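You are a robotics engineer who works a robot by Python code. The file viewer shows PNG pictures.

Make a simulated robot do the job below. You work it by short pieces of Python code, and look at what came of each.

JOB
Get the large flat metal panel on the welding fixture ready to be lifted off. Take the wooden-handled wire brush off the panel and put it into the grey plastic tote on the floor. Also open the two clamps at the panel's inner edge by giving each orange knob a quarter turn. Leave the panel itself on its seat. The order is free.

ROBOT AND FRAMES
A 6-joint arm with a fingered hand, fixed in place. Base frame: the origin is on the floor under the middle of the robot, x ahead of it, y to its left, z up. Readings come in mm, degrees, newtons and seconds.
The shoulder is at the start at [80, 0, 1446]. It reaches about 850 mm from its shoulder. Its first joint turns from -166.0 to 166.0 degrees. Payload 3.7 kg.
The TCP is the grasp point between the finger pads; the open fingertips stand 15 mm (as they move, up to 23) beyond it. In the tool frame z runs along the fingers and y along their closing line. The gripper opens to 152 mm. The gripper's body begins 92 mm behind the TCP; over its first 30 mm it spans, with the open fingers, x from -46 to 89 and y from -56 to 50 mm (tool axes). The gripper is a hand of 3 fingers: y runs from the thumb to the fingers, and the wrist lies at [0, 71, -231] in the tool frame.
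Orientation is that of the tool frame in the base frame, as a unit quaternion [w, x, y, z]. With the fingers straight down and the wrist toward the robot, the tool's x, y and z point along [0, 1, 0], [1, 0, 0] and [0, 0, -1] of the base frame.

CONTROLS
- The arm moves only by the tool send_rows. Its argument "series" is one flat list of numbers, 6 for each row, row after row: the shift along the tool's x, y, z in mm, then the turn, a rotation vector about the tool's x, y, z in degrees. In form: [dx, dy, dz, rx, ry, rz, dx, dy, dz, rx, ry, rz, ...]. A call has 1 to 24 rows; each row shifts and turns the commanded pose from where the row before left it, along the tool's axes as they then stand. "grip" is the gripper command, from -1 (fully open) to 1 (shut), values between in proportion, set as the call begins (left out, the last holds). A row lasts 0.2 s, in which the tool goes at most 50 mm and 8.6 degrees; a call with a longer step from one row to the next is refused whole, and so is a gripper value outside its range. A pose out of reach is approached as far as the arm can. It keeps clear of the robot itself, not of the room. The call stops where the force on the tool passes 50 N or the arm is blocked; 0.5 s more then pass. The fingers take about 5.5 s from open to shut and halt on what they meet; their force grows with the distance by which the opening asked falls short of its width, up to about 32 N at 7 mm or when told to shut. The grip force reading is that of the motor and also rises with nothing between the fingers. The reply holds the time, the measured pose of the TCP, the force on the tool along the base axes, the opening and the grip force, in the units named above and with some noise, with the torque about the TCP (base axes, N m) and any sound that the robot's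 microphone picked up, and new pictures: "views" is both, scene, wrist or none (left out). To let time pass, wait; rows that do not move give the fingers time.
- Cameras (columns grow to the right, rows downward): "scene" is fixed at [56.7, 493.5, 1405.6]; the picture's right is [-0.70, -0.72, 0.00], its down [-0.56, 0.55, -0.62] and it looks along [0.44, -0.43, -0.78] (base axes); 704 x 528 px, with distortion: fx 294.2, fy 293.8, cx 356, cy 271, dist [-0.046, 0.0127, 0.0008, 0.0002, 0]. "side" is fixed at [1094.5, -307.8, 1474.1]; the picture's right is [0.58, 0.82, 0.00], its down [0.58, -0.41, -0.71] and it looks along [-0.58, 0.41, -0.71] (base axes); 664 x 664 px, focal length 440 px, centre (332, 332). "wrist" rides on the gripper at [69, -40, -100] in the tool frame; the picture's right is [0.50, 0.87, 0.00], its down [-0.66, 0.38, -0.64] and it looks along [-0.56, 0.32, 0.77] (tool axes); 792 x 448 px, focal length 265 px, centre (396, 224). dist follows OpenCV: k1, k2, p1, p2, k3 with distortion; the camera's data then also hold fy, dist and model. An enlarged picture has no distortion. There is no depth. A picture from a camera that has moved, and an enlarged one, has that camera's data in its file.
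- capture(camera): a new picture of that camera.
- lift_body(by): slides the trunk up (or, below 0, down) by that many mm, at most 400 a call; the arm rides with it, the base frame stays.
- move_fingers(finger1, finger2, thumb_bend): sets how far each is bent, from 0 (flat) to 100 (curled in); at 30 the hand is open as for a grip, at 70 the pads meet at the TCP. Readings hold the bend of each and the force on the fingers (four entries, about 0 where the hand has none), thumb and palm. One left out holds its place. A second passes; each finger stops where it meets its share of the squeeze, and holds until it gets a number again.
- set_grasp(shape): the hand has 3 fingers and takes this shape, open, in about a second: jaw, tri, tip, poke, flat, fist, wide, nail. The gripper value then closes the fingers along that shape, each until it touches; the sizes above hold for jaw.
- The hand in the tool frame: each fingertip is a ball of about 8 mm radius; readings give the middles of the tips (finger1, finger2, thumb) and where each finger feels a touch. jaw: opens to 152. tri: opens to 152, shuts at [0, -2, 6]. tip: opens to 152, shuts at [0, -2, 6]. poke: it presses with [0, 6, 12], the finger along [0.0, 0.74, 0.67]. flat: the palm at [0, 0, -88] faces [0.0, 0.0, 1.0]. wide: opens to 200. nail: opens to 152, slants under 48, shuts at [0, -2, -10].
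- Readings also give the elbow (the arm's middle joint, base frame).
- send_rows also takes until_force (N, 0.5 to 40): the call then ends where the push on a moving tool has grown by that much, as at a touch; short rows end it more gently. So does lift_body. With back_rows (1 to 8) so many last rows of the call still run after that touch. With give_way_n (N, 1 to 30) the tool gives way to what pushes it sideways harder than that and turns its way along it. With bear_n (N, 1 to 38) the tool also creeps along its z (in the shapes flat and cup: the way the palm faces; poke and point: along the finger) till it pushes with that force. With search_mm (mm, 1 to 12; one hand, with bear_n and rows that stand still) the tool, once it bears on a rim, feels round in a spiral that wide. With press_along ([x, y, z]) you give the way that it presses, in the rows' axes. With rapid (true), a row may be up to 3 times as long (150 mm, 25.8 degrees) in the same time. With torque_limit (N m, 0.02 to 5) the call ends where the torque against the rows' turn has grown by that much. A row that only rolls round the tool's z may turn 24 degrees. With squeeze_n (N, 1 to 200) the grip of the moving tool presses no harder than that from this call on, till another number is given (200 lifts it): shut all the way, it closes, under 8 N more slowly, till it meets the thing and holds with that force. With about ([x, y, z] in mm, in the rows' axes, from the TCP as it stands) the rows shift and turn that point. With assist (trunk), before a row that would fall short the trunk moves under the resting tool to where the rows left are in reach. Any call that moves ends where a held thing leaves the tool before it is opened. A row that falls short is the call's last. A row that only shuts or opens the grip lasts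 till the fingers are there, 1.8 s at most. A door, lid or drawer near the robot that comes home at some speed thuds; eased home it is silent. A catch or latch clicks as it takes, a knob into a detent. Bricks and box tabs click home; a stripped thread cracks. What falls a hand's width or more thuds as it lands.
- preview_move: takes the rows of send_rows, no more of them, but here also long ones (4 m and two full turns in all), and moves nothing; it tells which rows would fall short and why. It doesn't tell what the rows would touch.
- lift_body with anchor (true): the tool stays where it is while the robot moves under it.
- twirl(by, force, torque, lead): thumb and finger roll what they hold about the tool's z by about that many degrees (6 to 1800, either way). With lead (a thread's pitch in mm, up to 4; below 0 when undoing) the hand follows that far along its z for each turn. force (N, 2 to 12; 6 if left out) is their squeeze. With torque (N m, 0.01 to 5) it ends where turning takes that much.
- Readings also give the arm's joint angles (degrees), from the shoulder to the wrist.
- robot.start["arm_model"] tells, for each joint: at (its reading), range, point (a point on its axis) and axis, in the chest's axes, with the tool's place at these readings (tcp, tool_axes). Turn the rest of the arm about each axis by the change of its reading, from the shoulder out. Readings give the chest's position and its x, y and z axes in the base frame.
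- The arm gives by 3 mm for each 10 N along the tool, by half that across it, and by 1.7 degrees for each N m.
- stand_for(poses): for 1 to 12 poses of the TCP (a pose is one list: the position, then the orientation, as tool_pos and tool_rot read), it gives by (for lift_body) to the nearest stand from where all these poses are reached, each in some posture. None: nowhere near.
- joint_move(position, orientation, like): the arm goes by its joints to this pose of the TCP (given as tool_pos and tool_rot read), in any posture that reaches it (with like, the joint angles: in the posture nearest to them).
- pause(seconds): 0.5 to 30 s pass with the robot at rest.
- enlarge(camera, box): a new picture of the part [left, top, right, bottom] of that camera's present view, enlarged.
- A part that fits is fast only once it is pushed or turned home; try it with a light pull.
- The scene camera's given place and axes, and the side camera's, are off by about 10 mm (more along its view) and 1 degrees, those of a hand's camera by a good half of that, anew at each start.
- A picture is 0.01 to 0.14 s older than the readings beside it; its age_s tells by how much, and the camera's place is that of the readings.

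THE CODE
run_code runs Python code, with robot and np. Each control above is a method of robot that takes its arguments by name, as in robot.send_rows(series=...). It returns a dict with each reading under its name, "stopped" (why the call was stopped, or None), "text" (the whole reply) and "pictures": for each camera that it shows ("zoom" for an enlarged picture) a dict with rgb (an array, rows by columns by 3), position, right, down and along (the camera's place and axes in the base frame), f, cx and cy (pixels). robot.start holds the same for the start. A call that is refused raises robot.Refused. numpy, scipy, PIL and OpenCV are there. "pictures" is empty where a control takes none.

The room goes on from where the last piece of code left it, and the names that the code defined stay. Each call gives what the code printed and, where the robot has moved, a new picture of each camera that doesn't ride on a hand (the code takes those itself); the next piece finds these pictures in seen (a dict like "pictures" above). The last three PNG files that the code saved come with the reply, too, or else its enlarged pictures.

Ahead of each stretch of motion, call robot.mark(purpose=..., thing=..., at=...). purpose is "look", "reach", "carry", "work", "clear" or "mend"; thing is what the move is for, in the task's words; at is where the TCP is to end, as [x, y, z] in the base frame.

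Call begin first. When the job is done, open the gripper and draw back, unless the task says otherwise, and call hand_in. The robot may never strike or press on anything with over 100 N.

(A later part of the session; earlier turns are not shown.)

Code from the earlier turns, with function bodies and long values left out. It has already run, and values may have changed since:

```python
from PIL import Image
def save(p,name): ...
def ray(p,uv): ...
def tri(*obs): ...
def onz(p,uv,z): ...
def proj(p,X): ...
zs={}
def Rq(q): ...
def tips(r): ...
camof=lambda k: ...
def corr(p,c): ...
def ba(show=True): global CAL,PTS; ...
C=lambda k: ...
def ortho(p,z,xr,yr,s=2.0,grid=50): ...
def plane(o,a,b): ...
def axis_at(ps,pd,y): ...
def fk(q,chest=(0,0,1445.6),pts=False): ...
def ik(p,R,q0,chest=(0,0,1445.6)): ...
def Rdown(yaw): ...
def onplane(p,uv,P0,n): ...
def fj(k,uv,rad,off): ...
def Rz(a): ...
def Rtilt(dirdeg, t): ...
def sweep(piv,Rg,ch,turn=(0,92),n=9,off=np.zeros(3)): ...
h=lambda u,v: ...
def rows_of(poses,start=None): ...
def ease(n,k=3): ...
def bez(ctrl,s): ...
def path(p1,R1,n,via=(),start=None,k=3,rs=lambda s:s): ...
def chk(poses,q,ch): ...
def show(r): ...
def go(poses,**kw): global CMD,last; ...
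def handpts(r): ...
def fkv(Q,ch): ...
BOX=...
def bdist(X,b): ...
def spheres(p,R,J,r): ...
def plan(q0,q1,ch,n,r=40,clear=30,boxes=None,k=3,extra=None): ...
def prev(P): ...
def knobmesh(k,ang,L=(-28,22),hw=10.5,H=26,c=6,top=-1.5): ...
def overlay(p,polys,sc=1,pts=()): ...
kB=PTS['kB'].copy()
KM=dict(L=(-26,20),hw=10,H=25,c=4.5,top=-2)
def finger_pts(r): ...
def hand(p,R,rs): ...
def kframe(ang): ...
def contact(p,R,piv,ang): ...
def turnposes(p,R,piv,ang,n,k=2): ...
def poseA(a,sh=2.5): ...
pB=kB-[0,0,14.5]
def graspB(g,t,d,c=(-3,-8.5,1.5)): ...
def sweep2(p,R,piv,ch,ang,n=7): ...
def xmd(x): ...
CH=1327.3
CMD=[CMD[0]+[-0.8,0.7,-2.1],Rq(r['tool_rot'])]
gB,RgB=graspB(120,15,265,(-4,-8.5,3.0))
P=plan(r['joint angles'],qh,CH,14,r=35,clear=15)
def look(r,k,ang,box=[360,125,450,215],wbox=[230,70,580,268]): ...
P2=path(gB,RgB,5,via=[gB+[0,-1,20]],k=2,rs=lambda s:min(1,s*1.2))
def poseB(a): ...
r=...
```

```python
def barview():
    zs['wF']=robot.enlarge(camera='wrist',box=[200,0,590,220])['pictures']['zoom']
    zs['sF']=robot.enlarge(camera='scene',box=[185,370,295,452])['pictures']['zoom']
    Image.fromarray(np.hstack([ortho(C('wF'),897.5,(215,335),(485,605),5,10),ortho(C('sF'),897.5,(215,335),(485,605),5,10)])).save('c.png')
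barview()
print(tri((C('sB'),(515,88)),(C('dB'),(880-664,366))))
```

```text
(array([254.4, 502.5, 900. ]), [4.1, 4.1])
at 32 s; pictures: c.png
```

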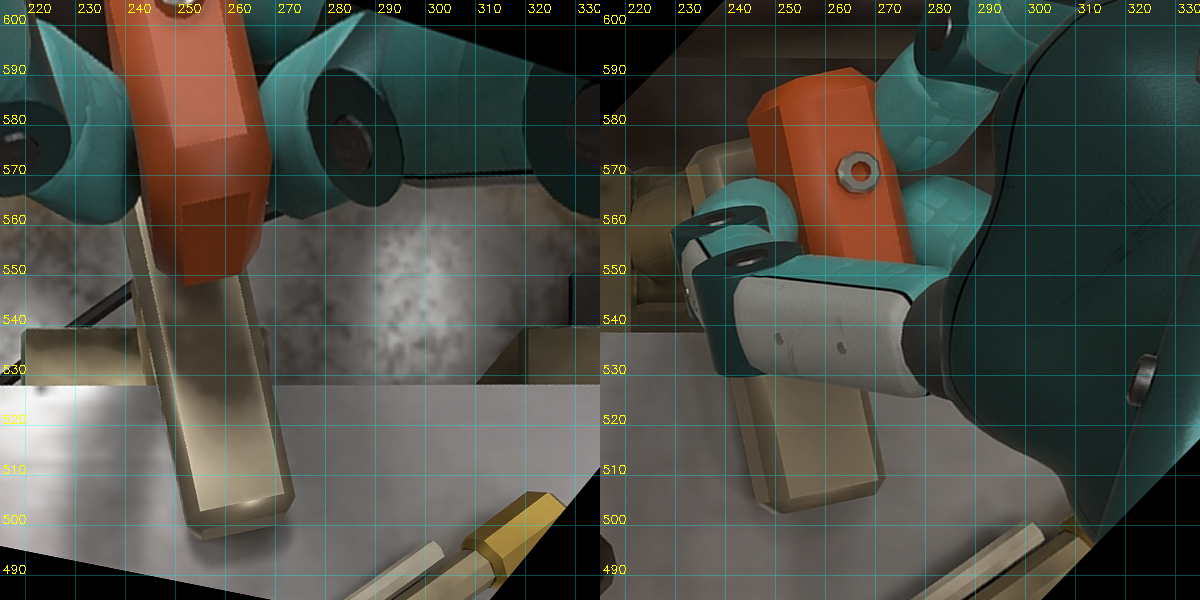

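```python
r=go([poseB(a) for a in(23,27,31,35)],torque_limit=0.25)
barview()
```

```text
t: 33.5
tool_pos: [261.0, 566.1, 927.6]
tool_rot: [0.007, -0.531, 0.837, 0.132]
wrist_force: [2.6, 1.6, 0.6]
moment: [-0.04, 0.13, -0.21]
width: 17.8
gripper_force: 11.5
shape: fingers
bend: [59.0, 68.0, 70.0]
finger forces: [10.3, 12.3, 0.0, 0.0, 0.5, 0.0]
fingertips: [[22.1, 13.5, 10.2], [-10.5, 5.8, 7.8], [-0.5, -11.0, 7.1]]
touch: [[18.2, 10.0, 10.6], [-4.7, 8.9, 6.9], [6.3, -6.2, 7.1]]
joint angles: [-74.7, 54.2, 0.0, 45.9, -28.9, -96.3, -81.3]
elbow: [155.9, 291.1, 1156.4]
joints allow a turn about the tool's z of: [20.0, -90.0]
trunk travel left (down, up): [-688.0, 152.0]
chest position: [-0.0, -0.0, 1326.1]
chest axes: [[1.0, 0.0, -0.0005], [0.0, 1.0, -0.0002], [0.0005, 0.0002, 1.0]]
off [-0.17  0.82 -0.1 ] [ 0.22 -0.   -0.23]
at 33 s; pictures: scene, side, c.png
```

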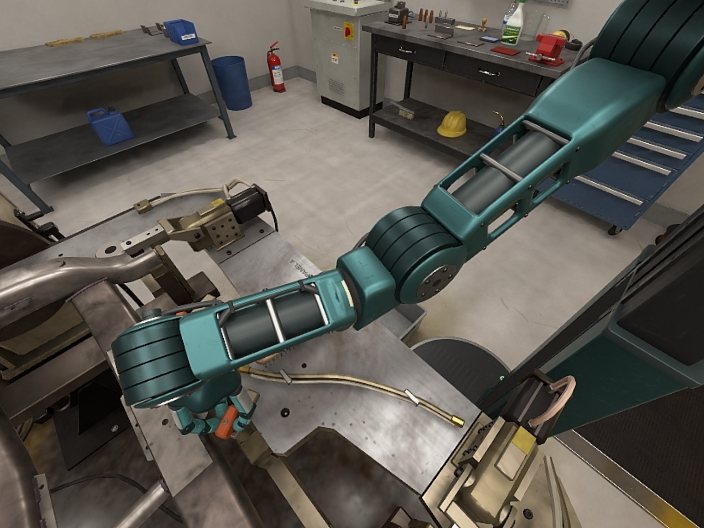

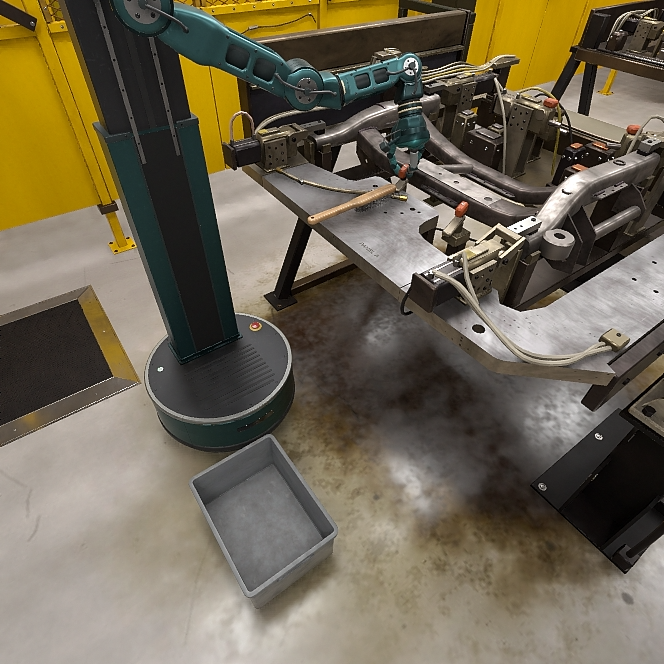

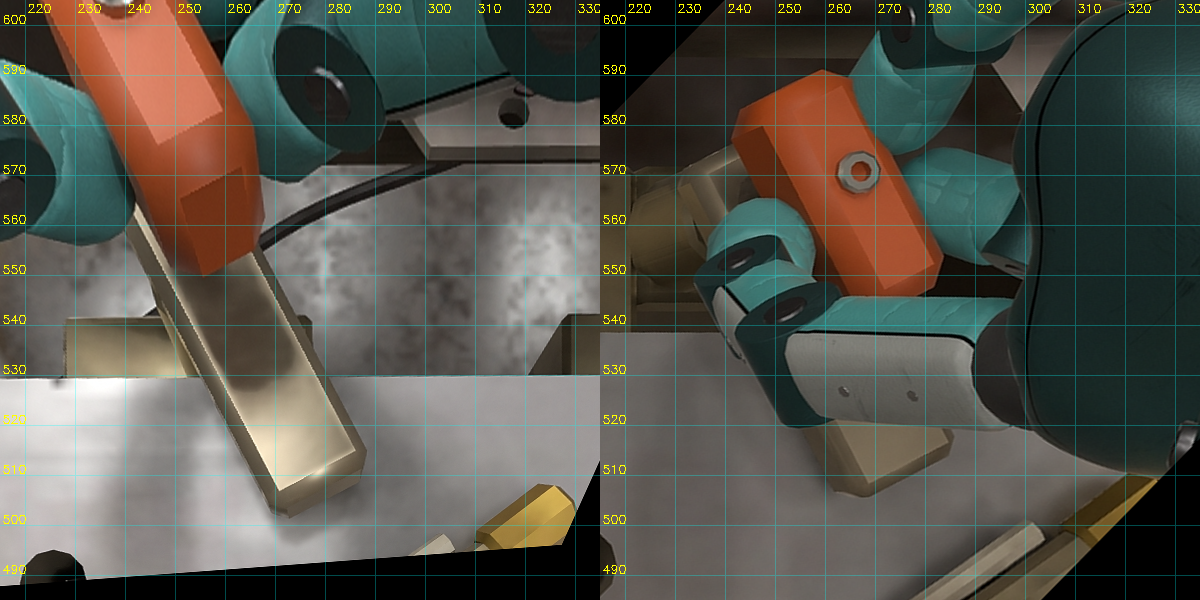

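```python
P=[poseB(35+64*s) for s in ease(13,2)]
a=sweep2(gB,RgB,pB,CH,100);print(a[-1].round(0),[round(min(xmd(x)-rad for x,rad in hand(*pp,[26,12,11])),1) for pp in P])
assert a[:,-1].max()<0.5
r=go(P,torque_limit=0.35)
look(r,kB,180);barview()
```

```text
[ -71.   55.    0.   43.   -8.  -71. -145.    0.] [np.float64(11.3), np.float64(10.9), np.float64(10.4), np.float64(10.0), np.float64(9.7), np.float64(9.6), np.float64(9.6), np.float64(9.7), np.float64(9.4), np.float64(7.0), np.float64(5.1), np.float64(3.8), np.float64(3.3)]
t: 36.5
tool_pos: [255.2, 576.1, 929.4]
tool_rot: [0.065, 0.893, -0.432, -0.113]
wrist_force: [-1.0, 2.5, 0.0]
moment: [-0.11, 0.04, -0.25]
width: 17.6
gripper_force: 13.9
shape: fingers
bend: [59.0, 68.0, 67.0]
finger forces: [12.2, 13.9, 0.1, 0.1, 1.1, 0.1]
fingertips: [[22.1, 13.5, 10.2], [-10.5, 5.8, 7.8], [0.3, -10.4, 4.0]]
touch: [[17.6, 9.2, 10.4], [-5.0, 8.7, 8.1], [6.3, -5.7, 3.4]]
joint angles: [-71.2, 55.6, 0.0, 42.9, -9.0, -71.2, -143.4]
elbow: [177.2, 285.7, 1164.9]
joints allow a turn about the tool's z of: [20.0, -20.0]
trunk travel left (down, up): [-688.0, 152.0]
chest position: [-0.5, 2.3, 1326.6]
chest axes: [[1.0, 0.0001, 0.0003], [-0.0001, 1.0, -0.0008], [-0.0003, 0.0008, 1.0]]
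heard: click
off [-0.11  1.94  1.7 ] [-0.18 -0.04 -0.61]
tips in knob frame [[ -4.52  14.83   0.3 ]
 [  8.65 -15.59   5.72]
 [-11.08 -17.2    4.36]]
at 36 s; pictures: scene, side, a.png, b.png, c.png
```

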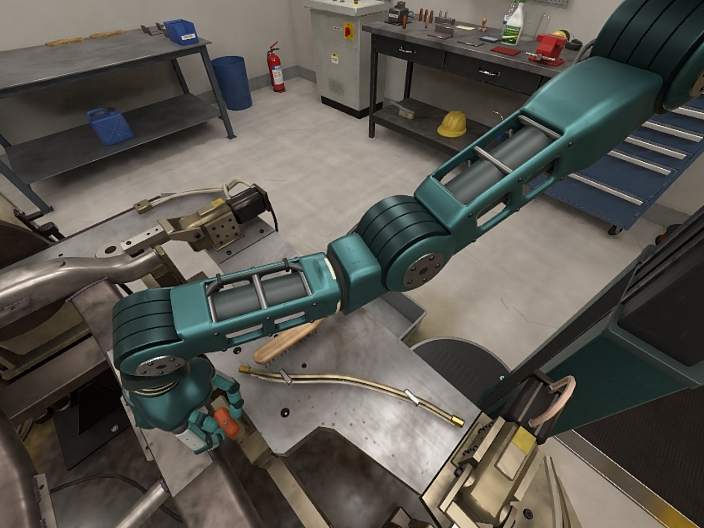

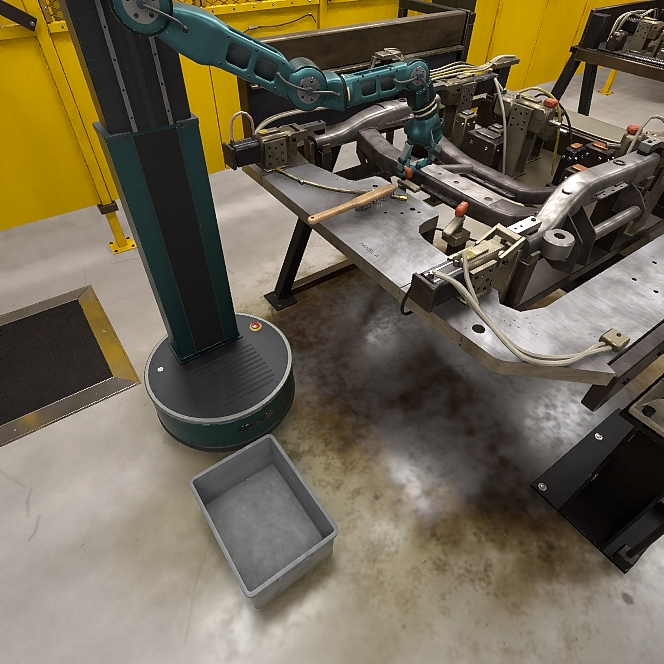

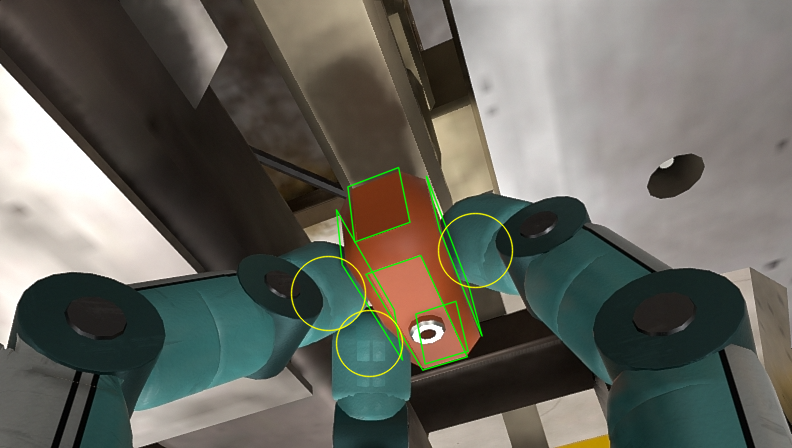

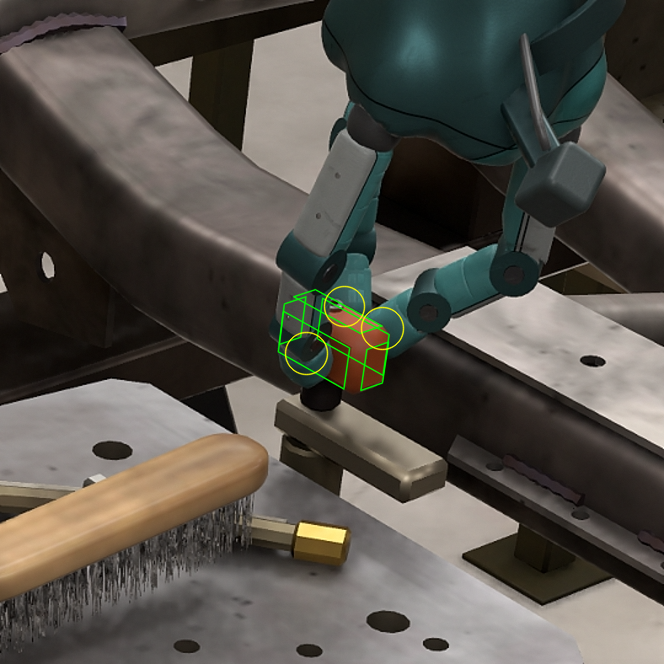

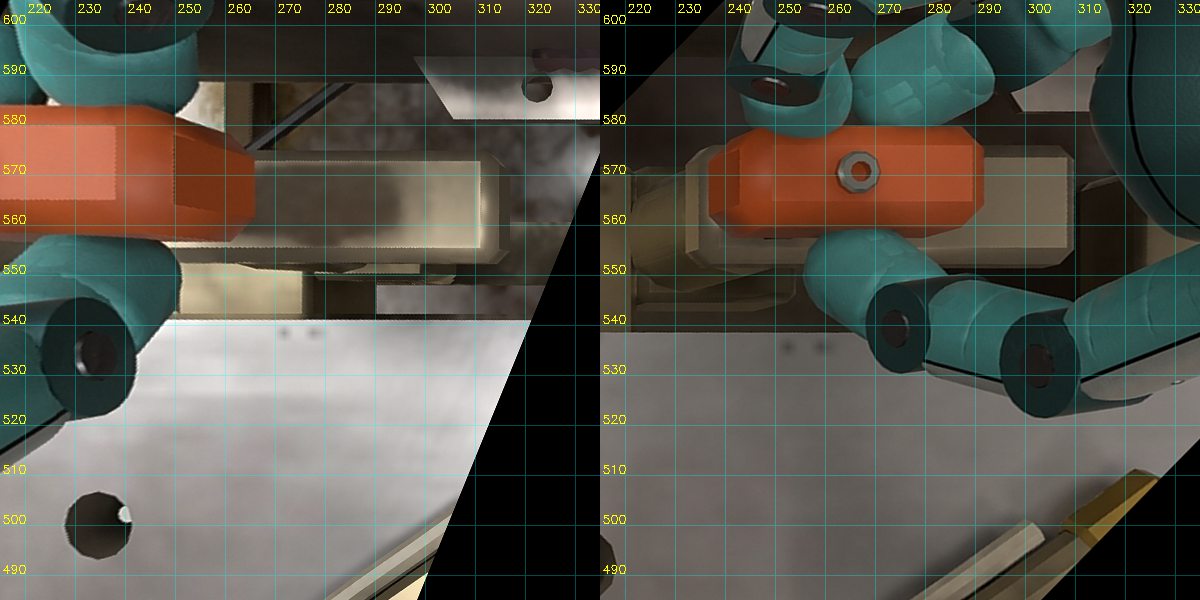

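```python
robot.mark(purpose='clear',thing='near orange knob',at=(CMD[0]+[3,-6,42]).round(0).tolist())
r=robot.move_fingers(finger1=54,finger2=61,thumb_bend=65.5);print(r['text'])
print((tips(r)-pB)@Rz(180))
# brush axis with the present calibration (edge midpoints taken in the earlier maps)
CAL0=np.array([[6.95,0.17,-6.99,0.48,0.2,0.52],[4.05,-0.01,9.27,-0.09,1.1,-0.12]])
def pl(k,i,a,b):
    o,d1=ray(C(k),proj(corr(zs[k],CAL0[i]),a));_,d2=ray(C(k),proj(corr(zs[k],CAL0[i]),b));n=np.cross(d1,d2);n/=np.linalg.norm(n);return n,n@o
ps=pl('sBr',0,(313,460,915),(305,370,915));pd=pl('dBr',1,(300.7,460,915),(308,370,915))
HEAD=[axis_at(ps,pd,y) for y in(470,388,360)];print('head',HEAD)
ps=pl('sBr',0,(301,320,915),(294.7,240,915));pd=pl('dBr',1,(312.7,310,915),(316.5,230,915))
print('handle',[axis_at(ps,pd,y) for y in(330,280,225)])
Rb=Rtilt(267.5,5)@Rdown(177.5);gb=HEAD[1]+Rb@[0,7.5,-5]
qb,e=ik(gb,Rb,[-68,25,0,85,-37,-95,-114],(0,0,CH));print(gb,qb,e,fk(qb,(0,0,CH),True)[2][2])
qh,e=ik(gb+[0,0,55],Rb,qb,(0,0,CH));print(qh,e)
for g in(88,95,102):
    Rt=Rz(g-177.5)@Rb;print(g,ik(np.array([555,-125,45.]),Rt,[8,33,0,42,-41,-81,-79],(0,0,645)))
```

```text
t: 37.8
tool_pos: [256.2, 572.7, 927.1]
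tool_rot: [0.065, 0.895, -0.427, -0.112]
wrist_force: [-0.3, -0.3, 0.5]
mean force: [-0.22, 0.69, 0.13]
moment: [-0.02, 0.03, 0.0]
width: 35.1
gripper_force: 0.0
shape: fingers
bend: [54.0, 61.0, 65.0]
finger forces: [0.1, 0.1, 0.1, 0.0, 0.1, 0.0]
fingertips: [[33.9, 19.7, 9.1], [-23.3, 12.8, 6.1], [-0.5, -17.0, 5.4]]
joint angles: [-71.1, 55.4, 0.0, 43.2, -8.8, -71.2, -144.0]
elbow: [178.9, 284.6, 1157.0]
trunk travel left (down, up): [-688.0, 152.0]
chest position: [-0.3, 0.2, 1326.6]
chest axes: [[1.0, -0.0001, 0.0], [0.0001, 1.0, -0.0002], [0.0, 0.0002, 1.0]]
[[ -8.65  31.27  -1.34]
 [ 20.31 -17.67   8.39]
 [-16.12 -18.61  -0.56]]
head [array([307. , 470. , 921.1]), array([304.2, 388. , 913.7]), array([303.2, 360. , 911.2])]
handle [array([302.5, 330. , 908.5]), array([300.6, 280. , 905.2]), array([298.5, 225. , 901.7])]
[296.69 387.89 918.68] [ -68.6    22.75    0.    102.44  -36.94 -102.61 -122.78] 9.209663409671224e-12 [ 139.83  153.   1026.19]
[ -68.6    27.72    0.    107.71  -38.83 -110.7  -129.34] 2.5682809502696263e-13
88 (array([  6.69,  33.77,   0.  ,  40.15, -42.21, -70.99, -79.59]), np.float64(9.39640821028789e-13))
95 (array([  7.16,  31.18,   0.  ,  45.01, -41.55, -67.86, -86.93]), np.float64(1.6060461841968964e-12))
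102 (array([  7.76,  29.01,   0.  ,  48.93, -40.25, -64.33, -94.32]), np.float64(1.5602400195977887e-13))
at 38 s; pictures: scene, side
```

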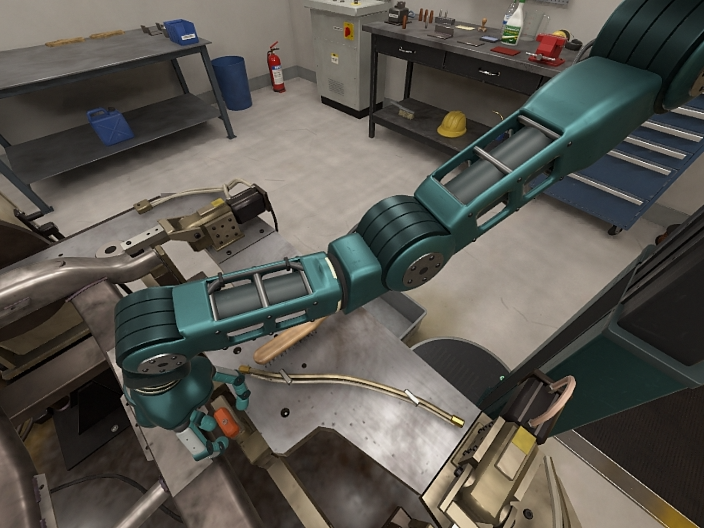

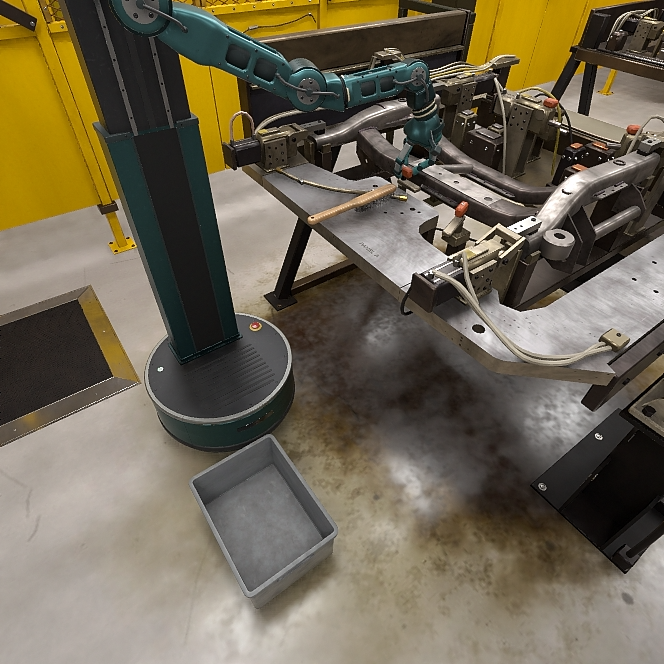

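```python
p0,R0_=CMD
up=[(p0+d,R0_) for d in([0,0.8,7],[0,1,21],[1,-1,36],[3,-6,46])]
hb=gb+[-2,8,42]
P=path(hb,Rb,9,via=[up[-1][0]+[10,-50,20],gb+[-8,35,70]],start=up[-1],k=2)
chk(up+P,r['joint angles'],CH)
print([round(min(bdist(x,b)-rad for x,rad in hand(p,R,[50]*3) for b in(BOX['brush'],((228,553,880),(280,577,934)))),1) for p,R in P])
t=robot.preview_move(series=rows_of(up+P).ravel().tolist())['text'];print(t)
assert t.startswith('every')
r=go(up)
assert r['stopped'] is None
robot.mark(purpose='reach',thing='wire brush',at=gb.round(0).tolist())
r=go(P,grip=-0.1)
zs['wB']=robot.capture(camera='wrist')['pictures']['wrist']
def brushmesh():
    a=HEAD[0];b=HEAD[2];n=np.array([1,-0.035,0])*16
    return [np.array([a-n,a+n,b+n,b-n])]
Image.fromarray(overlay(C('wB'),brushmesh(),sc=2,pts=[(PTS['bh'],4),(PTS['h5'],4),(PTS['h3'],4),(kB,4)])).save('a.png')
```

```text
[255. 575. 935.] [ -71.   55.    0.   44.   -9.  -72. -144.] 0.0
[255. 575. 949.] [ -71.   56.    0.   47.   -9.  -75. -145.] 0.0
[256. 573. 964.] [ -71.   56.    0.   50.   -8.  -78. -145.] 0.0
[258. 568. 974.] [ -71.   55.    0.   53.   -8.  -81. -146.] 0.0
[260. 558. 977.] [ -71.   53.    0.   59.  -10.  -84. -144.] 0.0
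[265. 536. 982.] [ -70.   48.    0.   70.  -14.  -91. -142.] 0.0
[270. 511. 985.] [ -70.   44.    0.   79.  -17.  -96. -139.] 0.0
[275. 486. 986.] [ -70.   41.    0.   87.  -21. -100. -138.] 0.0
[281. 461. 984.] [ -69.   37.    0.   93.  -25. -103. -136.] 0.0
[286. 438. 980.] [ -69.   34.    0.   98.  -29. -106. -134.] 0.0
[290. 418. 974.] [ -69.   31.    0.  102.  -33. -107. -132.] 0.0
[293. 402. 966.] [ -69.   28.    0.  105.  -37. -108. -129.] 0.0
[295. 396. 961.] [ -69.   27.    0.  105.  -38. -109. -127.] 0.0
[np.float64(25.4), np.float64(33.1), np.float64(41.3), np.float64(38.1), np.float64(32.2), np.float64(30.1), np.float64(26.7), np.float64(20.5), np.float64(16.5)]
every row is in reach
fingertips at the last pose, as now bent (base frame): [[273.0, 364.0, 951.0], [283.0, 420.0, 957.0], [312.0, 396.0, 955.0]]
t: 38.9
tool_pos: [258.4, 566.3, 975.0]
tool_rot: [0.064, 0.895, -0.427, -0.112]
wrist_force: [0.0, 0.6, -1.3]
moment: [-0.01, -0.01, 0.02]
width: 35.1
gripper_force: 0.0
shape: fingers
bend: [54.0, 61.0, 65.0]
finger forces: [0.0, 0.0, 0.0, 0.0, 0.1, 0.0]
fingertips: [[34.6, 19.5, 7.5], [-23.3, 12.8, 6.1], [0.0, -17.2, 5.6]]
joint angles: [-70.7, 54.9, 0.0, 54.4, -8.2, -81.7, -146.0]
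elbow: [180.1, 284.4, 1159.8]
joints allow a turn about the tool's z of: [40.0, -20.0]
trunk travel left (down, up): [-688.0, 152.0]
chest position: [-0.3, 0.0, 1326.6]
chest axes: [[1.0, 0.0, 0.0], [0.0, 1.0, 0.0], [0.0, 0.0, 1.0]]
off [ 0.09 -1.86  1.3 ] [-0.05 -0.18 -0.  ]
t: 41.2
tool_pos: [295.9, 396.3, 961.2]
tool_rot: [0.031, -0.691, 0.722, 0.029]
wrist_force: [-0.3, 1.0, -0.4]
moment: [0.01, 0.02, 0.01]
width: 83.7
gripper_force: 0.1
shape: jaw
bend: [48.0, 48.0, 48.0]
finger forces: [0.0, 0.0, 0.0, 0.1, 0.1, 0.0]
fingertips: [[43.2, 25.1, 5.4], [-43.4, 24.8, 6.2], [0.1, -49.4, 5.8]]
joint angles: [-69.2, 27.6, 0.0, 104.6, -38.7, -108.6, -127.1]
elbow: [145.8, 179.1, 1043.8]
joints allow a turn about the tool's z of: [10.0, -50.0]
trunk travel left (down, up): [-688.0, 152.0]
chest position: [-0.3, 0.2, 1326.6]
chest axes: [[1.0, 0.0, 0.0], [0.0, 1.0, -0.0001], [0.0, 0.0001, 1.0]]
off [1.21 0.41 0.52] [-0.14 -0.05 -0.02]
at 41 s; pictures: scene, side, a.png
```

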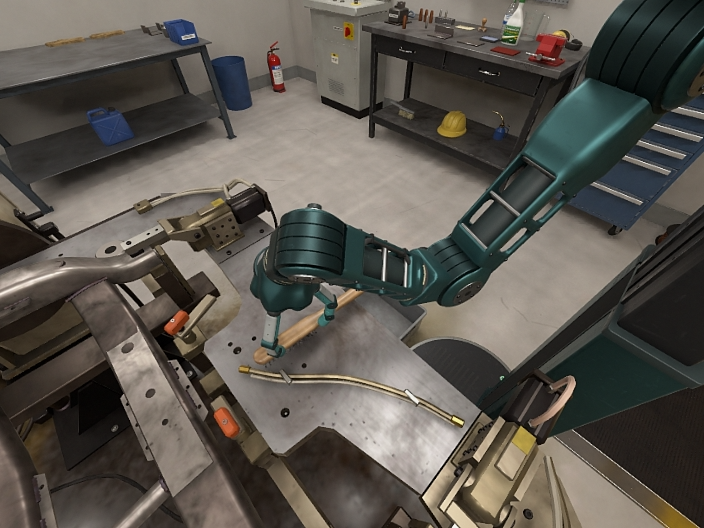

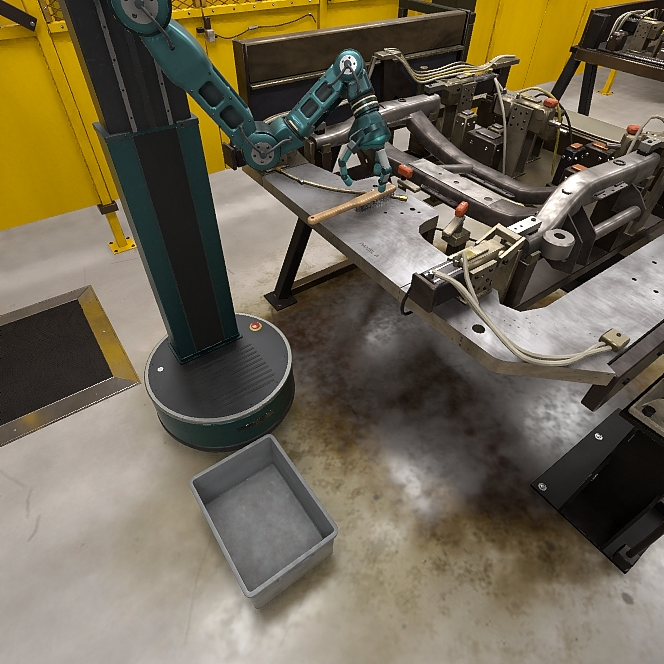

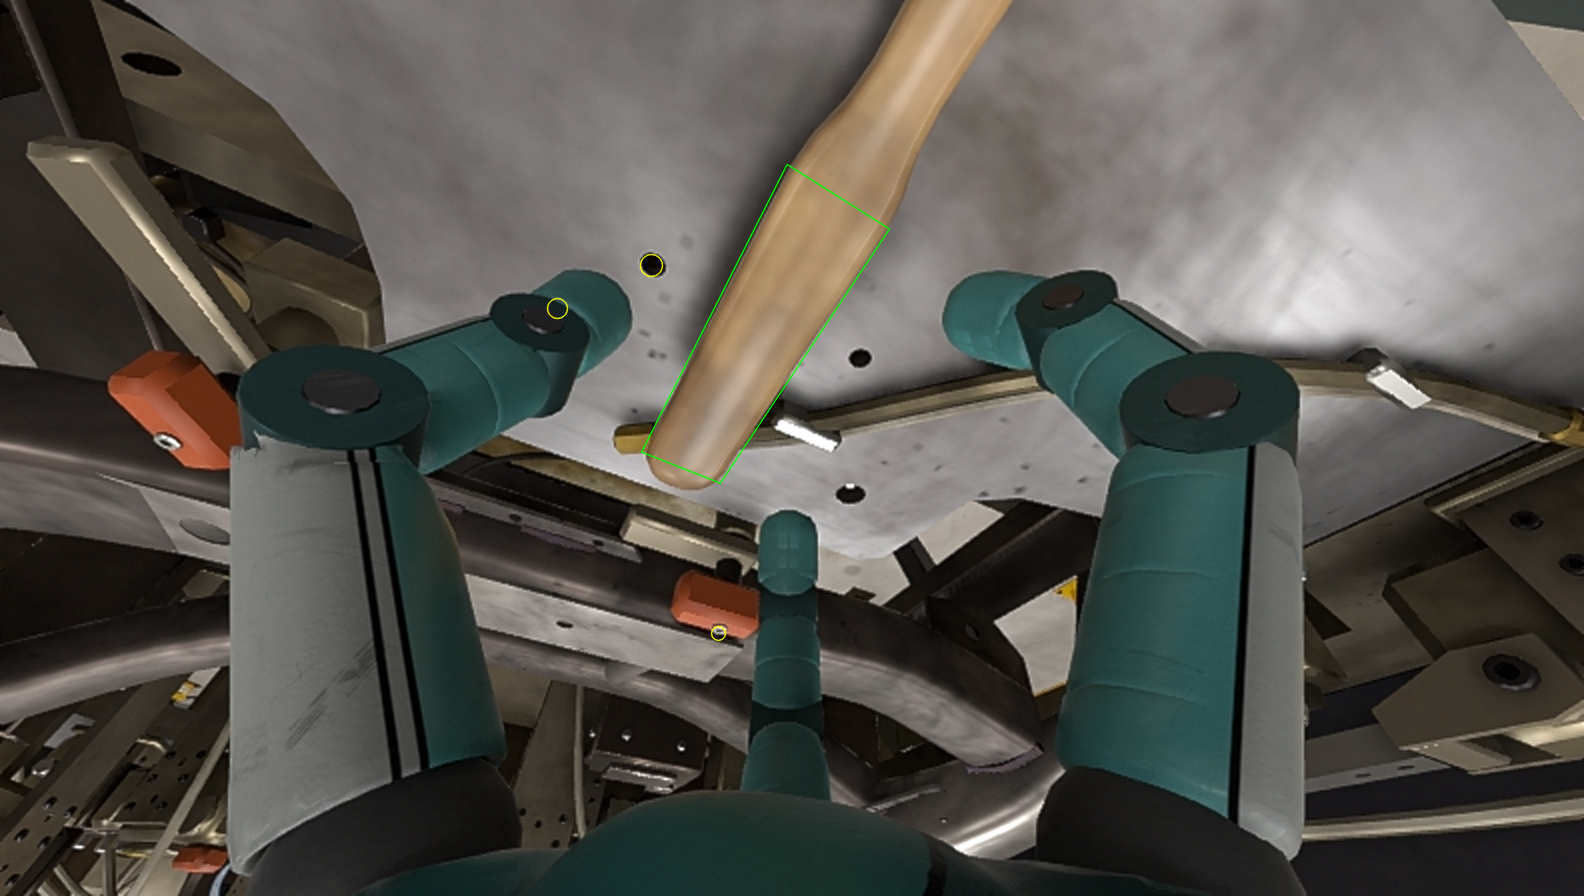

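```python
gb2=gb+[-0.3,1,-2.5]
r=go(path(gb2,Rb,4,k=2),grip=0.2)
assert r['stopped'] is None
r=go([(gb2,Rb)]*8,grip=1,squeeze_n=20)
zs['wB']=robot.capture(camera='wrist')['pictures']['wrist'];save(zs['wB'],'a.png')
zs['dX']=robot.enlarge(camera='side',box=[300,140,415,255])['pictures']['zoom'];save(zs['dX'],'b.png')
```

```text
t: 42.5
tool_pos: [296.2, 389.9, 916.7]
tool_rot: [0.031, -0.692, 0.721, 0.029]
wrist_force: [0.3, 0.1, 0.3]
moment: [0.0, 0.01, -0.01]
width: 59.1
gripper_force: 0.0
shape: jaw
bend: [54.0, 55.0, 54.0]
finger forces: [0.0, 0.0, 0.1, 0.0, 0.1, 0.0]
fingertips: [[32.7, 19.2, 5.7], [-33.5, 18.8, 6.4], [-0.4, -39.1, 6.3]]
joint angles: [-68.7, 22.8, 0.0, 102.0, -37.0, -102.4, -122.6]
elbow: [139.7, 152.6, 1026.3]
joints allow a turn about the tool's z of: [20.0, -50.0]
trunk travel left (down, up): [-688.0, 152.0]
chest position: [-0.4, 0.2, 1326.6]
chest axes: [[1.0, 0.0, 0.0001], [0.0, 1.0, -0.0001], [-0.0001, 0.0001, 1.0]]
off [-0.19  1.01  0.52] [-0.14 -0.06  0.15]
t: 45.4
tool_pos: [296.2, 390.1, 916.3]
tool_rot: [0.031, -0.691, 0.722, 0.029]
wrist_force: [-0.7, -1.3, -0.5]
mean force: [0.09, 0.05, -0.14]
moment: [-0.02, -0.01, 0.04]
width: 37.0
gripper_force: 19.9
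shape: jaw
bend: [69.0, 70.0, 58.0]
finger forces: [13.3, 11.5, 0.0, 0.0, 24.9, 0.1]
fingertips: [[11.7, 7.6, 1.1], [-10.7, 7.1, 0.8], [0.1, -32.3, 7.0]]
touch: [[12.3, 1.1, 3.0], [-11.0, 1.0, 1.7], [-0.2, -27.9, 5.8]]
joint angles: [-68.8, 22.8, 0.0, 102.0, -37.0, -102.4, -122.5]
elbow: [139.7, 152.6, 1026.3]
joints allow a turn about the tool's z of: [20.0, -50.0]
trunk travel left (down, up): [-688.0, 152.0]
chest position: [-0.2, 0.3, 1326.6]
chest axes: [[1.0, 0.0, 0.0], [0.0, 1.0, -0.0002], [0.0, 0.0002, 1.0]]
off [-0.19  1.21  0.12] [-0.14 -0.05 -0.02]
at 45 s; pictures: scene, side, a.png, b.png
```

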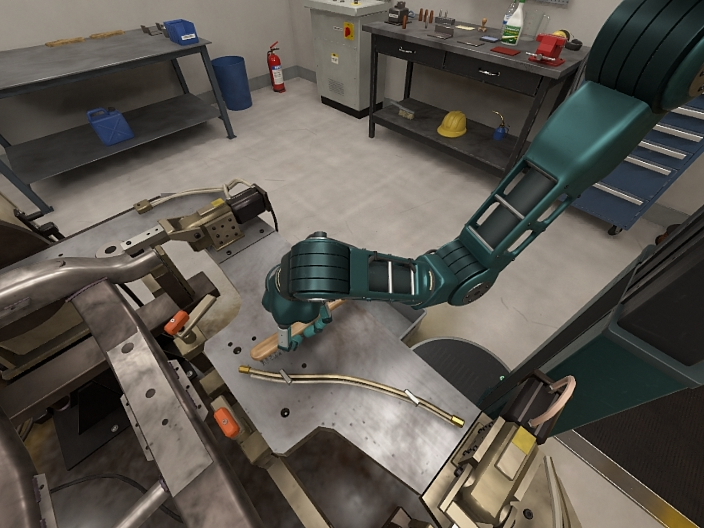

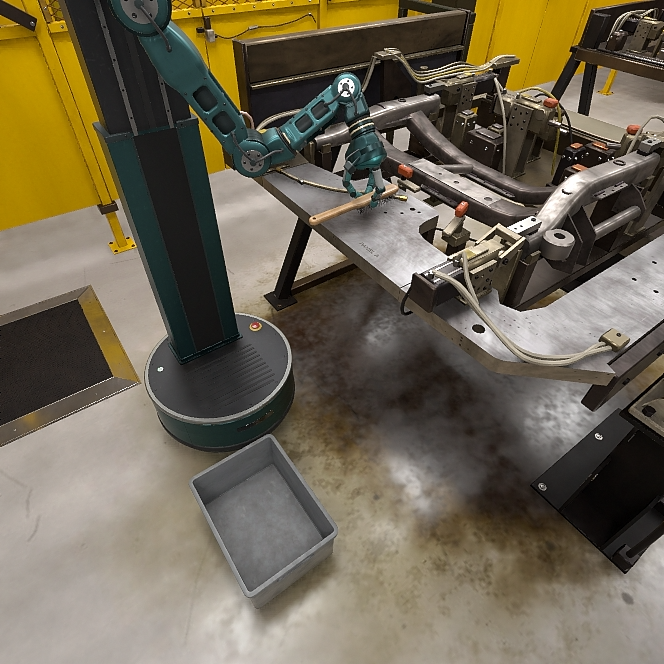

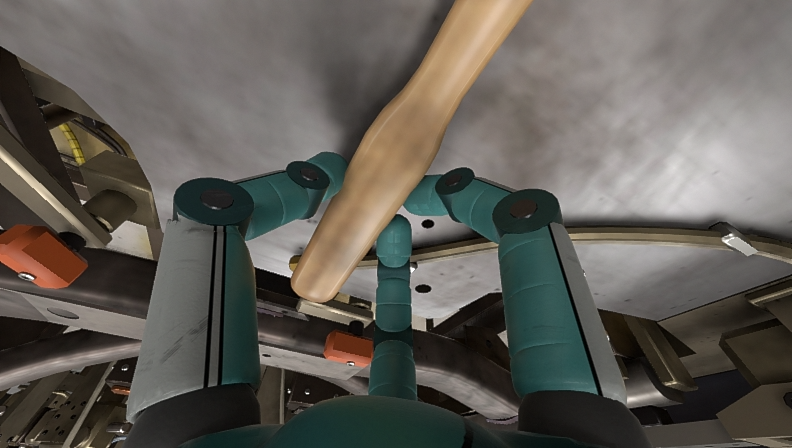

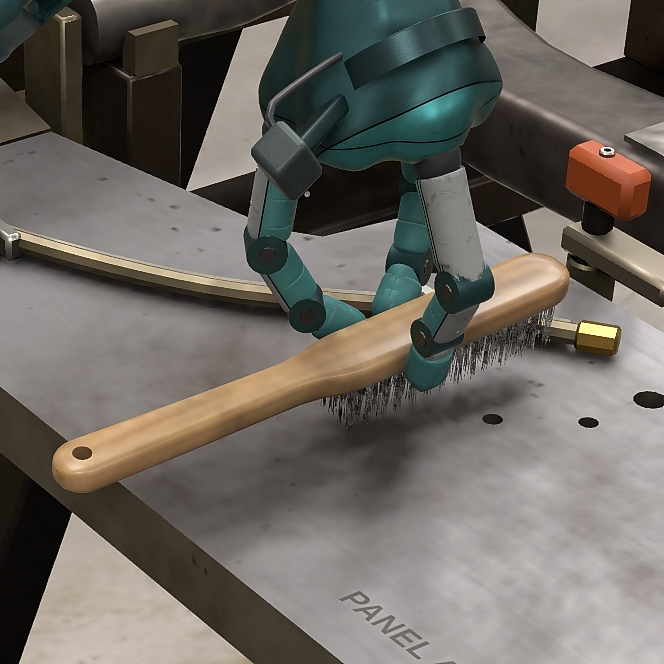

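```python
tote=np.array([560,-122,42.])
robot.mark(purpose='carry',thing='wire brush',at=tote.tolist())
r=go(path(gb2+[2,-2,52],Rb,4,k=2))
zs['wB2']=robot.capture(camera='wrist')['pictures']['wrist'];save(zs['wB2'],'a.png')
zs['dX']=robot.enlarge(camera='side',box=[295,125,415,245])['pictures']['zoom'];save(zs['dX'],'b.png')
Rt=Rz(92-177.5)@Rb
qt,e=ik(np.array([560,-122,745.]),Rt,[8,33,0,42,-41,-81,-79],(0,0,CH));print(qt,e)
BP=np.array([[178,-12,18],[100,-12,18],[30,-12,38],[-90,-12,38]])
def extra(p,R):
    X=p[1:-1,None]+np.einsum('nij,kj->nki',R[1:-1],BP)
    return np.concatenate([3*np.maximum(0,50-bdist(X,BOX[k])).ravel() for k in('panel','pneu')])
P=plan(r['joint angles'],qt,CH,21,r=25,clear=50,boxes=['panel','pneu','pneu2'],extra=extra,k=4)
print([round(float(bdist(p+BP@R.T,BOX['panel']).min())) for p,R in P])
prev(P)
```

```text
t: 46.7
tool_pos: [298.3, 387.0, 968.5]
tool_rot: [0.031, -0.691, 0.722, 0.029]
wrist_force: [0.0, 0.0, -1.7]
moment: [0.0, 0.01, 0.0]
width: 36.9
gripper_force: 20.1
shape: jaw
bend: [69.0, 70.0, 58.0]
finger forces: [13.1, 11.7, 0.0, 0.0, 24.9, 0.0]
fingertips: [[11.1, 7.2, 2.0], [-10.7, 7.1, 0.8], [0.1, -32.3, 7.0]]
touch: [[11.3, 0.7, 2.9], [-11.1, 0.4, 1.5], [-0.1, -28.8, 6.9]]
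joint angles: [-68.4, 27.2, 0.0, 107.5, -38.6, -110.0, -129.0]
elbow: [151.0, 172.0, 1039.1]
joints allow a turn about the tool's z of: [10.0, -50.0]
trunk travel left (down, up): [-688.0, 152.0]
chest position: [-0.2, 0.2, 1326.6]
chest axes: [[1.0, 0.0, -0.0001], [0.0, 1.0, -0.0002], [0.0001, 0.0002, 1.0]]
off [-0.09  0.11  0.32] [-0.14 -0.05 -0.02]
[  6.5   31.68   0.    48.16 -40.89 -72.97 -86.63] 4.700283233902742e-13
[303. 379. 970.] [ -68.   27.  109.  -39. -110. -129.] 67 panel
[314. 364. 972.] [ -66.   26.  111.  -40. -111. -129.] 68 panel
[329. 342. 973.] [ -63.   24.  114.  -41. -112. -129.] 69 panel
[348. 311. 973.] [ -59.   22.  117.  -43. -113. -129.] 69 panel
[368. 280. 972.] [ -55.   20.  120.  -44. -113. -129.] 67 panel
[386. 249. 968.] [ -50.   19.  121.  -44. -113. -128.] 64 panel
[403. 219. 963.] [ -45.   17.  122.  -44. -112. -127.] 63 panel
[420. 188. 954.] [ -40.   16.  122.  -44. -111. -125.] 64 panel
[436. 158. 942.] [ -35.   15.  120.  -43. -109. -123.] 75 panel
[451. 130. 926.] [ -30.   14.  117.  -43. -107. -121.] 90 panel
[465. 103. 908.] [ -26.   14.  113.  -42. -104. -118.] 106 panel
[479.  77. 889.] [ -21.   14.  108.  -41. -102. -115.] 127 panel
[492.  50. 869.] [ -17.   15.  103.  -41.  -99. -112.] 153 panel
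[505.  24. 848.] [ -13.   16.   96.  -41.  -95. -109.] 172 pneu
[517.  -3. 828.] [  -9.   18.   89.  -40.  -92. -106.] 168 pneu
[529. -29. 809.] [  -6.   20.   82.  -40.  -89. -102.] 170 pneu
[539. -56. 789.] [ -2.  22.  73. -40. -85. -98.] 179 pneu
[549. -82. 771.] [  1.  26.  64. -40. -81. -94.] 194 pneu
[ 555. -102.  757.] [  4.  29.  56. -40. -77. -90.] 208 pneu
[ 558. -115.  749.] [  6.  31.  51. -41. -74. -88.] 219 pneu
[ 560. -122.  745.] [  6.  32.  48. -41. -73. -87.] 225 pneu
[48, 50, 51, 51, 49, 54, 57, 49, 49, 70, 100, 134, 167, 201, 237, 274, 310, 347, 374, 392, 401]
max step 36.4 5.57
every row is in reach
fingertips at the last pose, as now bent (base frame): [[549.0, -115.0, 744.0], [571.0, -115.0, 747.0], [562.0, -155.0, 740.0]]
at 47 s; pictures: scene, side, a.png, b.png
```

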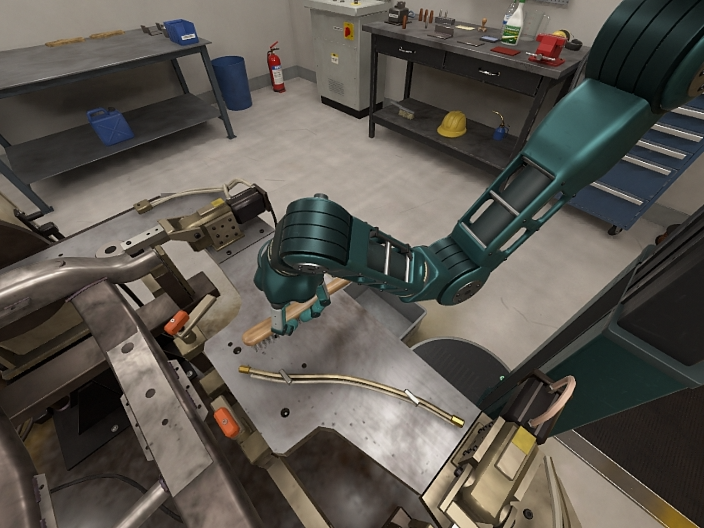

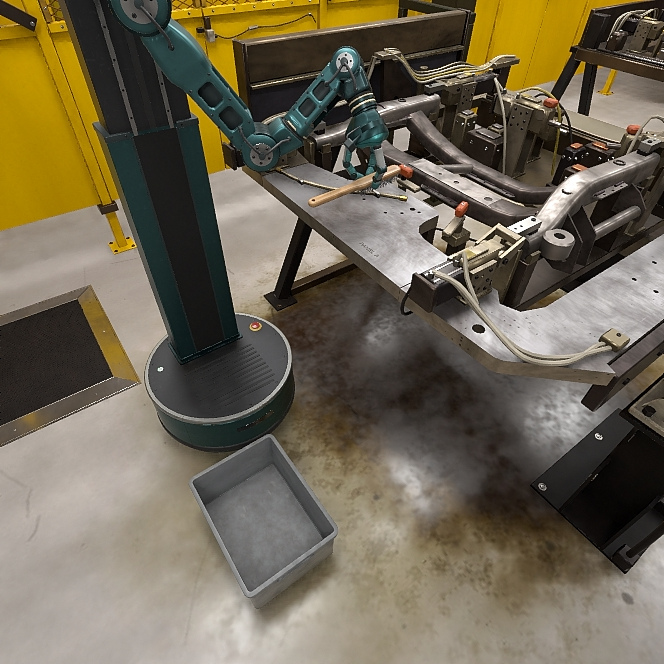

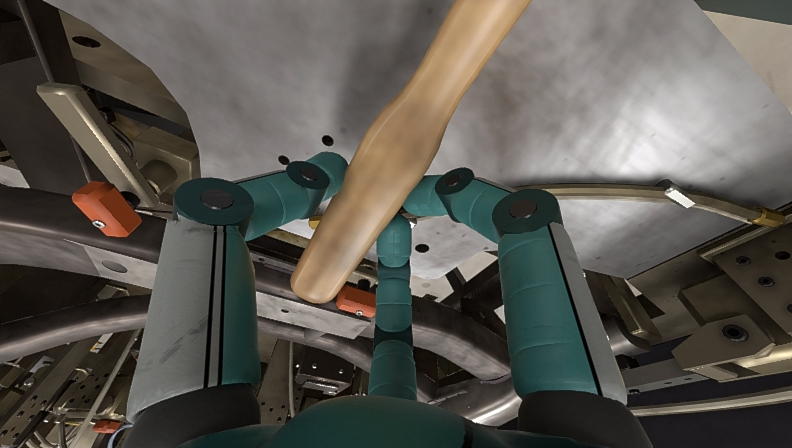

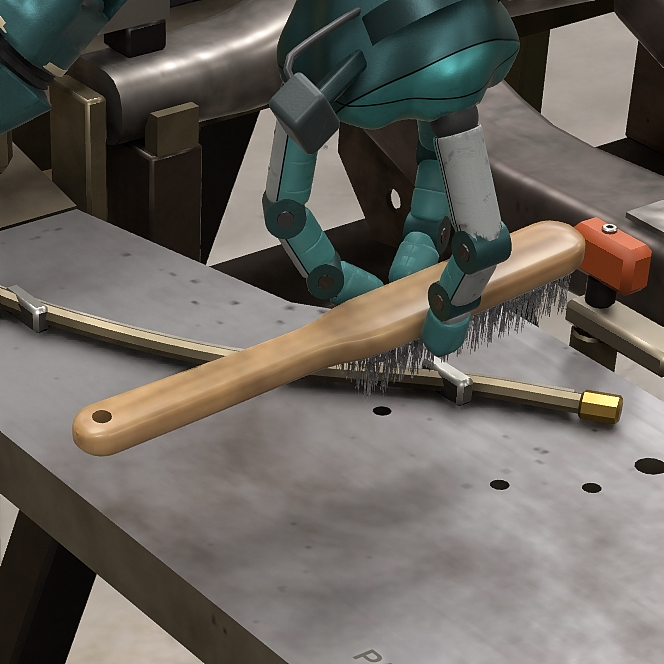

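```python
r=go(P)
assert r['stopped'] is None and r['finger forces'][4]>10
r=robot.lift_body(by=-400);print(r['text']);CMD[0]=CMD[0]+[0,0,-400]
zs['wB3']=robot.capture(camera='wrist')['pictures']['wrist']
zs['dX']=robot.enlarge(camera='side',box=[150,380,390,620])['pictures']['zoom']
rim=np.array([[719,-269,180],[340,-270,180],[341,11,180],[720,9,180]],float)
foot=(np.array(r['tool_pos'])+BP@Rq(r['tool_rot']).T)*[1,1,0]+[0,0,5];print(foot)
Image.fromarray(overlay(C('wB3'),[rim,foot])).save('a.png');Image.fromarray(overlay(C('dX'),[rim,foot])).save('b.png')
print(fk(np.array(r['joint angles']),(0,0,655),True)[2])
```

```text
t: 51.3
tool_pos: [560.7, -121.3, 747.6]
tool_rot: [0.042, -0.02, 0.999, 0.0]
wrist_force: [-0.5, -0.5, -0.3]
moment: [0.04, 0.0, -0.04]
width: 36.7
gripper_force: 19.8
shape: jaw
bend: [69.0, 70.0, 58.0]
finger forces: [13.0, 11.6, 0.0, 0.0, 24.8, 0.0]
fingertips: [[11.1, 7.2, 2.0], [-10.9, 6.1, 1.5], [0.1, -32.3, 7.0]]
touch: [[10.8, 0.8, 2.9], [-10.5, 0.9, 1.3], [-0.4, -28.6, 6.3]]
joint angles: [6.5, 31.5, 0.0, 49.2, -40.8, -73.6, -87.5]
elbow: [286.5, -23.4, 1053.2]
joints allow a turn about the tool's z of: [30.0, -60.0]
trunk travel left (down, up): [-688.0, 152.0]
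chest position: [0.1, -0.2, 1326.6]
chest axes: [[1.0, 0.0, -0.0003], [0.0, 1.0, 0.0002], [0.0003, -0.0002, 1.0]]
off [0.7 0.7 2.6] [-0.1   0.18  0.29]
t: 56.5
tool_pos: [560.7, -122.6, 346.7]
tool_rot: [0.042, -0.02, 0.999, 0.0]
wrist_force: [0.2, 0.1, -0.6]
moment: [0.02, 0.01, 0.02]
width: 36.7
gripper_force: 19.8
shape: jaw
bend: [69.0, 70.0, 58.0]
finger forces: [13.0, 11.7, 0.0, 0.0, 24.8, 0.0]
fingertips: [[11.1, 7.2, 2.0], [-10.9, 6.1, 1.5], [0.1, -32.3, 7.0]]
touch: [[11.1, 0.7, 3.6], [-10.8, 0.8, 2.1], [-0.6, -29.0, 6.1]]
joint angles: [6.4, 31.5, 0.0, 48.8, -40.9, -73.4, -87.2]
elbow: [285.9, -22.8, 654.2]
trunk travel left (down, up): [-288.0, 552.0]
chest position: [1.2, 0.2, 928.3]
chest axes: [[1.0, 0.0, -0.0002], [0.0, 1.0, 0.0001], [0.0002, -0.0001, 1.0]]
[[ 385.46 -141.67    5.  ]
 [ 463.12 -138.56    5.  ]
 [ 534.5  -135.73    5.  ]
 [ 653.98 -130.93    5.  ]]
[[ 79.9    0.   753.3 ]
 [ 79.9    0.   655.1 ]
 [286.83 -23.18 382.38]
 [363.04 -31.7  333.74]
 [537.34 -51.26 303.81]
 [543.53 -96.15 250.47]]
at 56 s; pictures: scene, side, a.png, b.png
```

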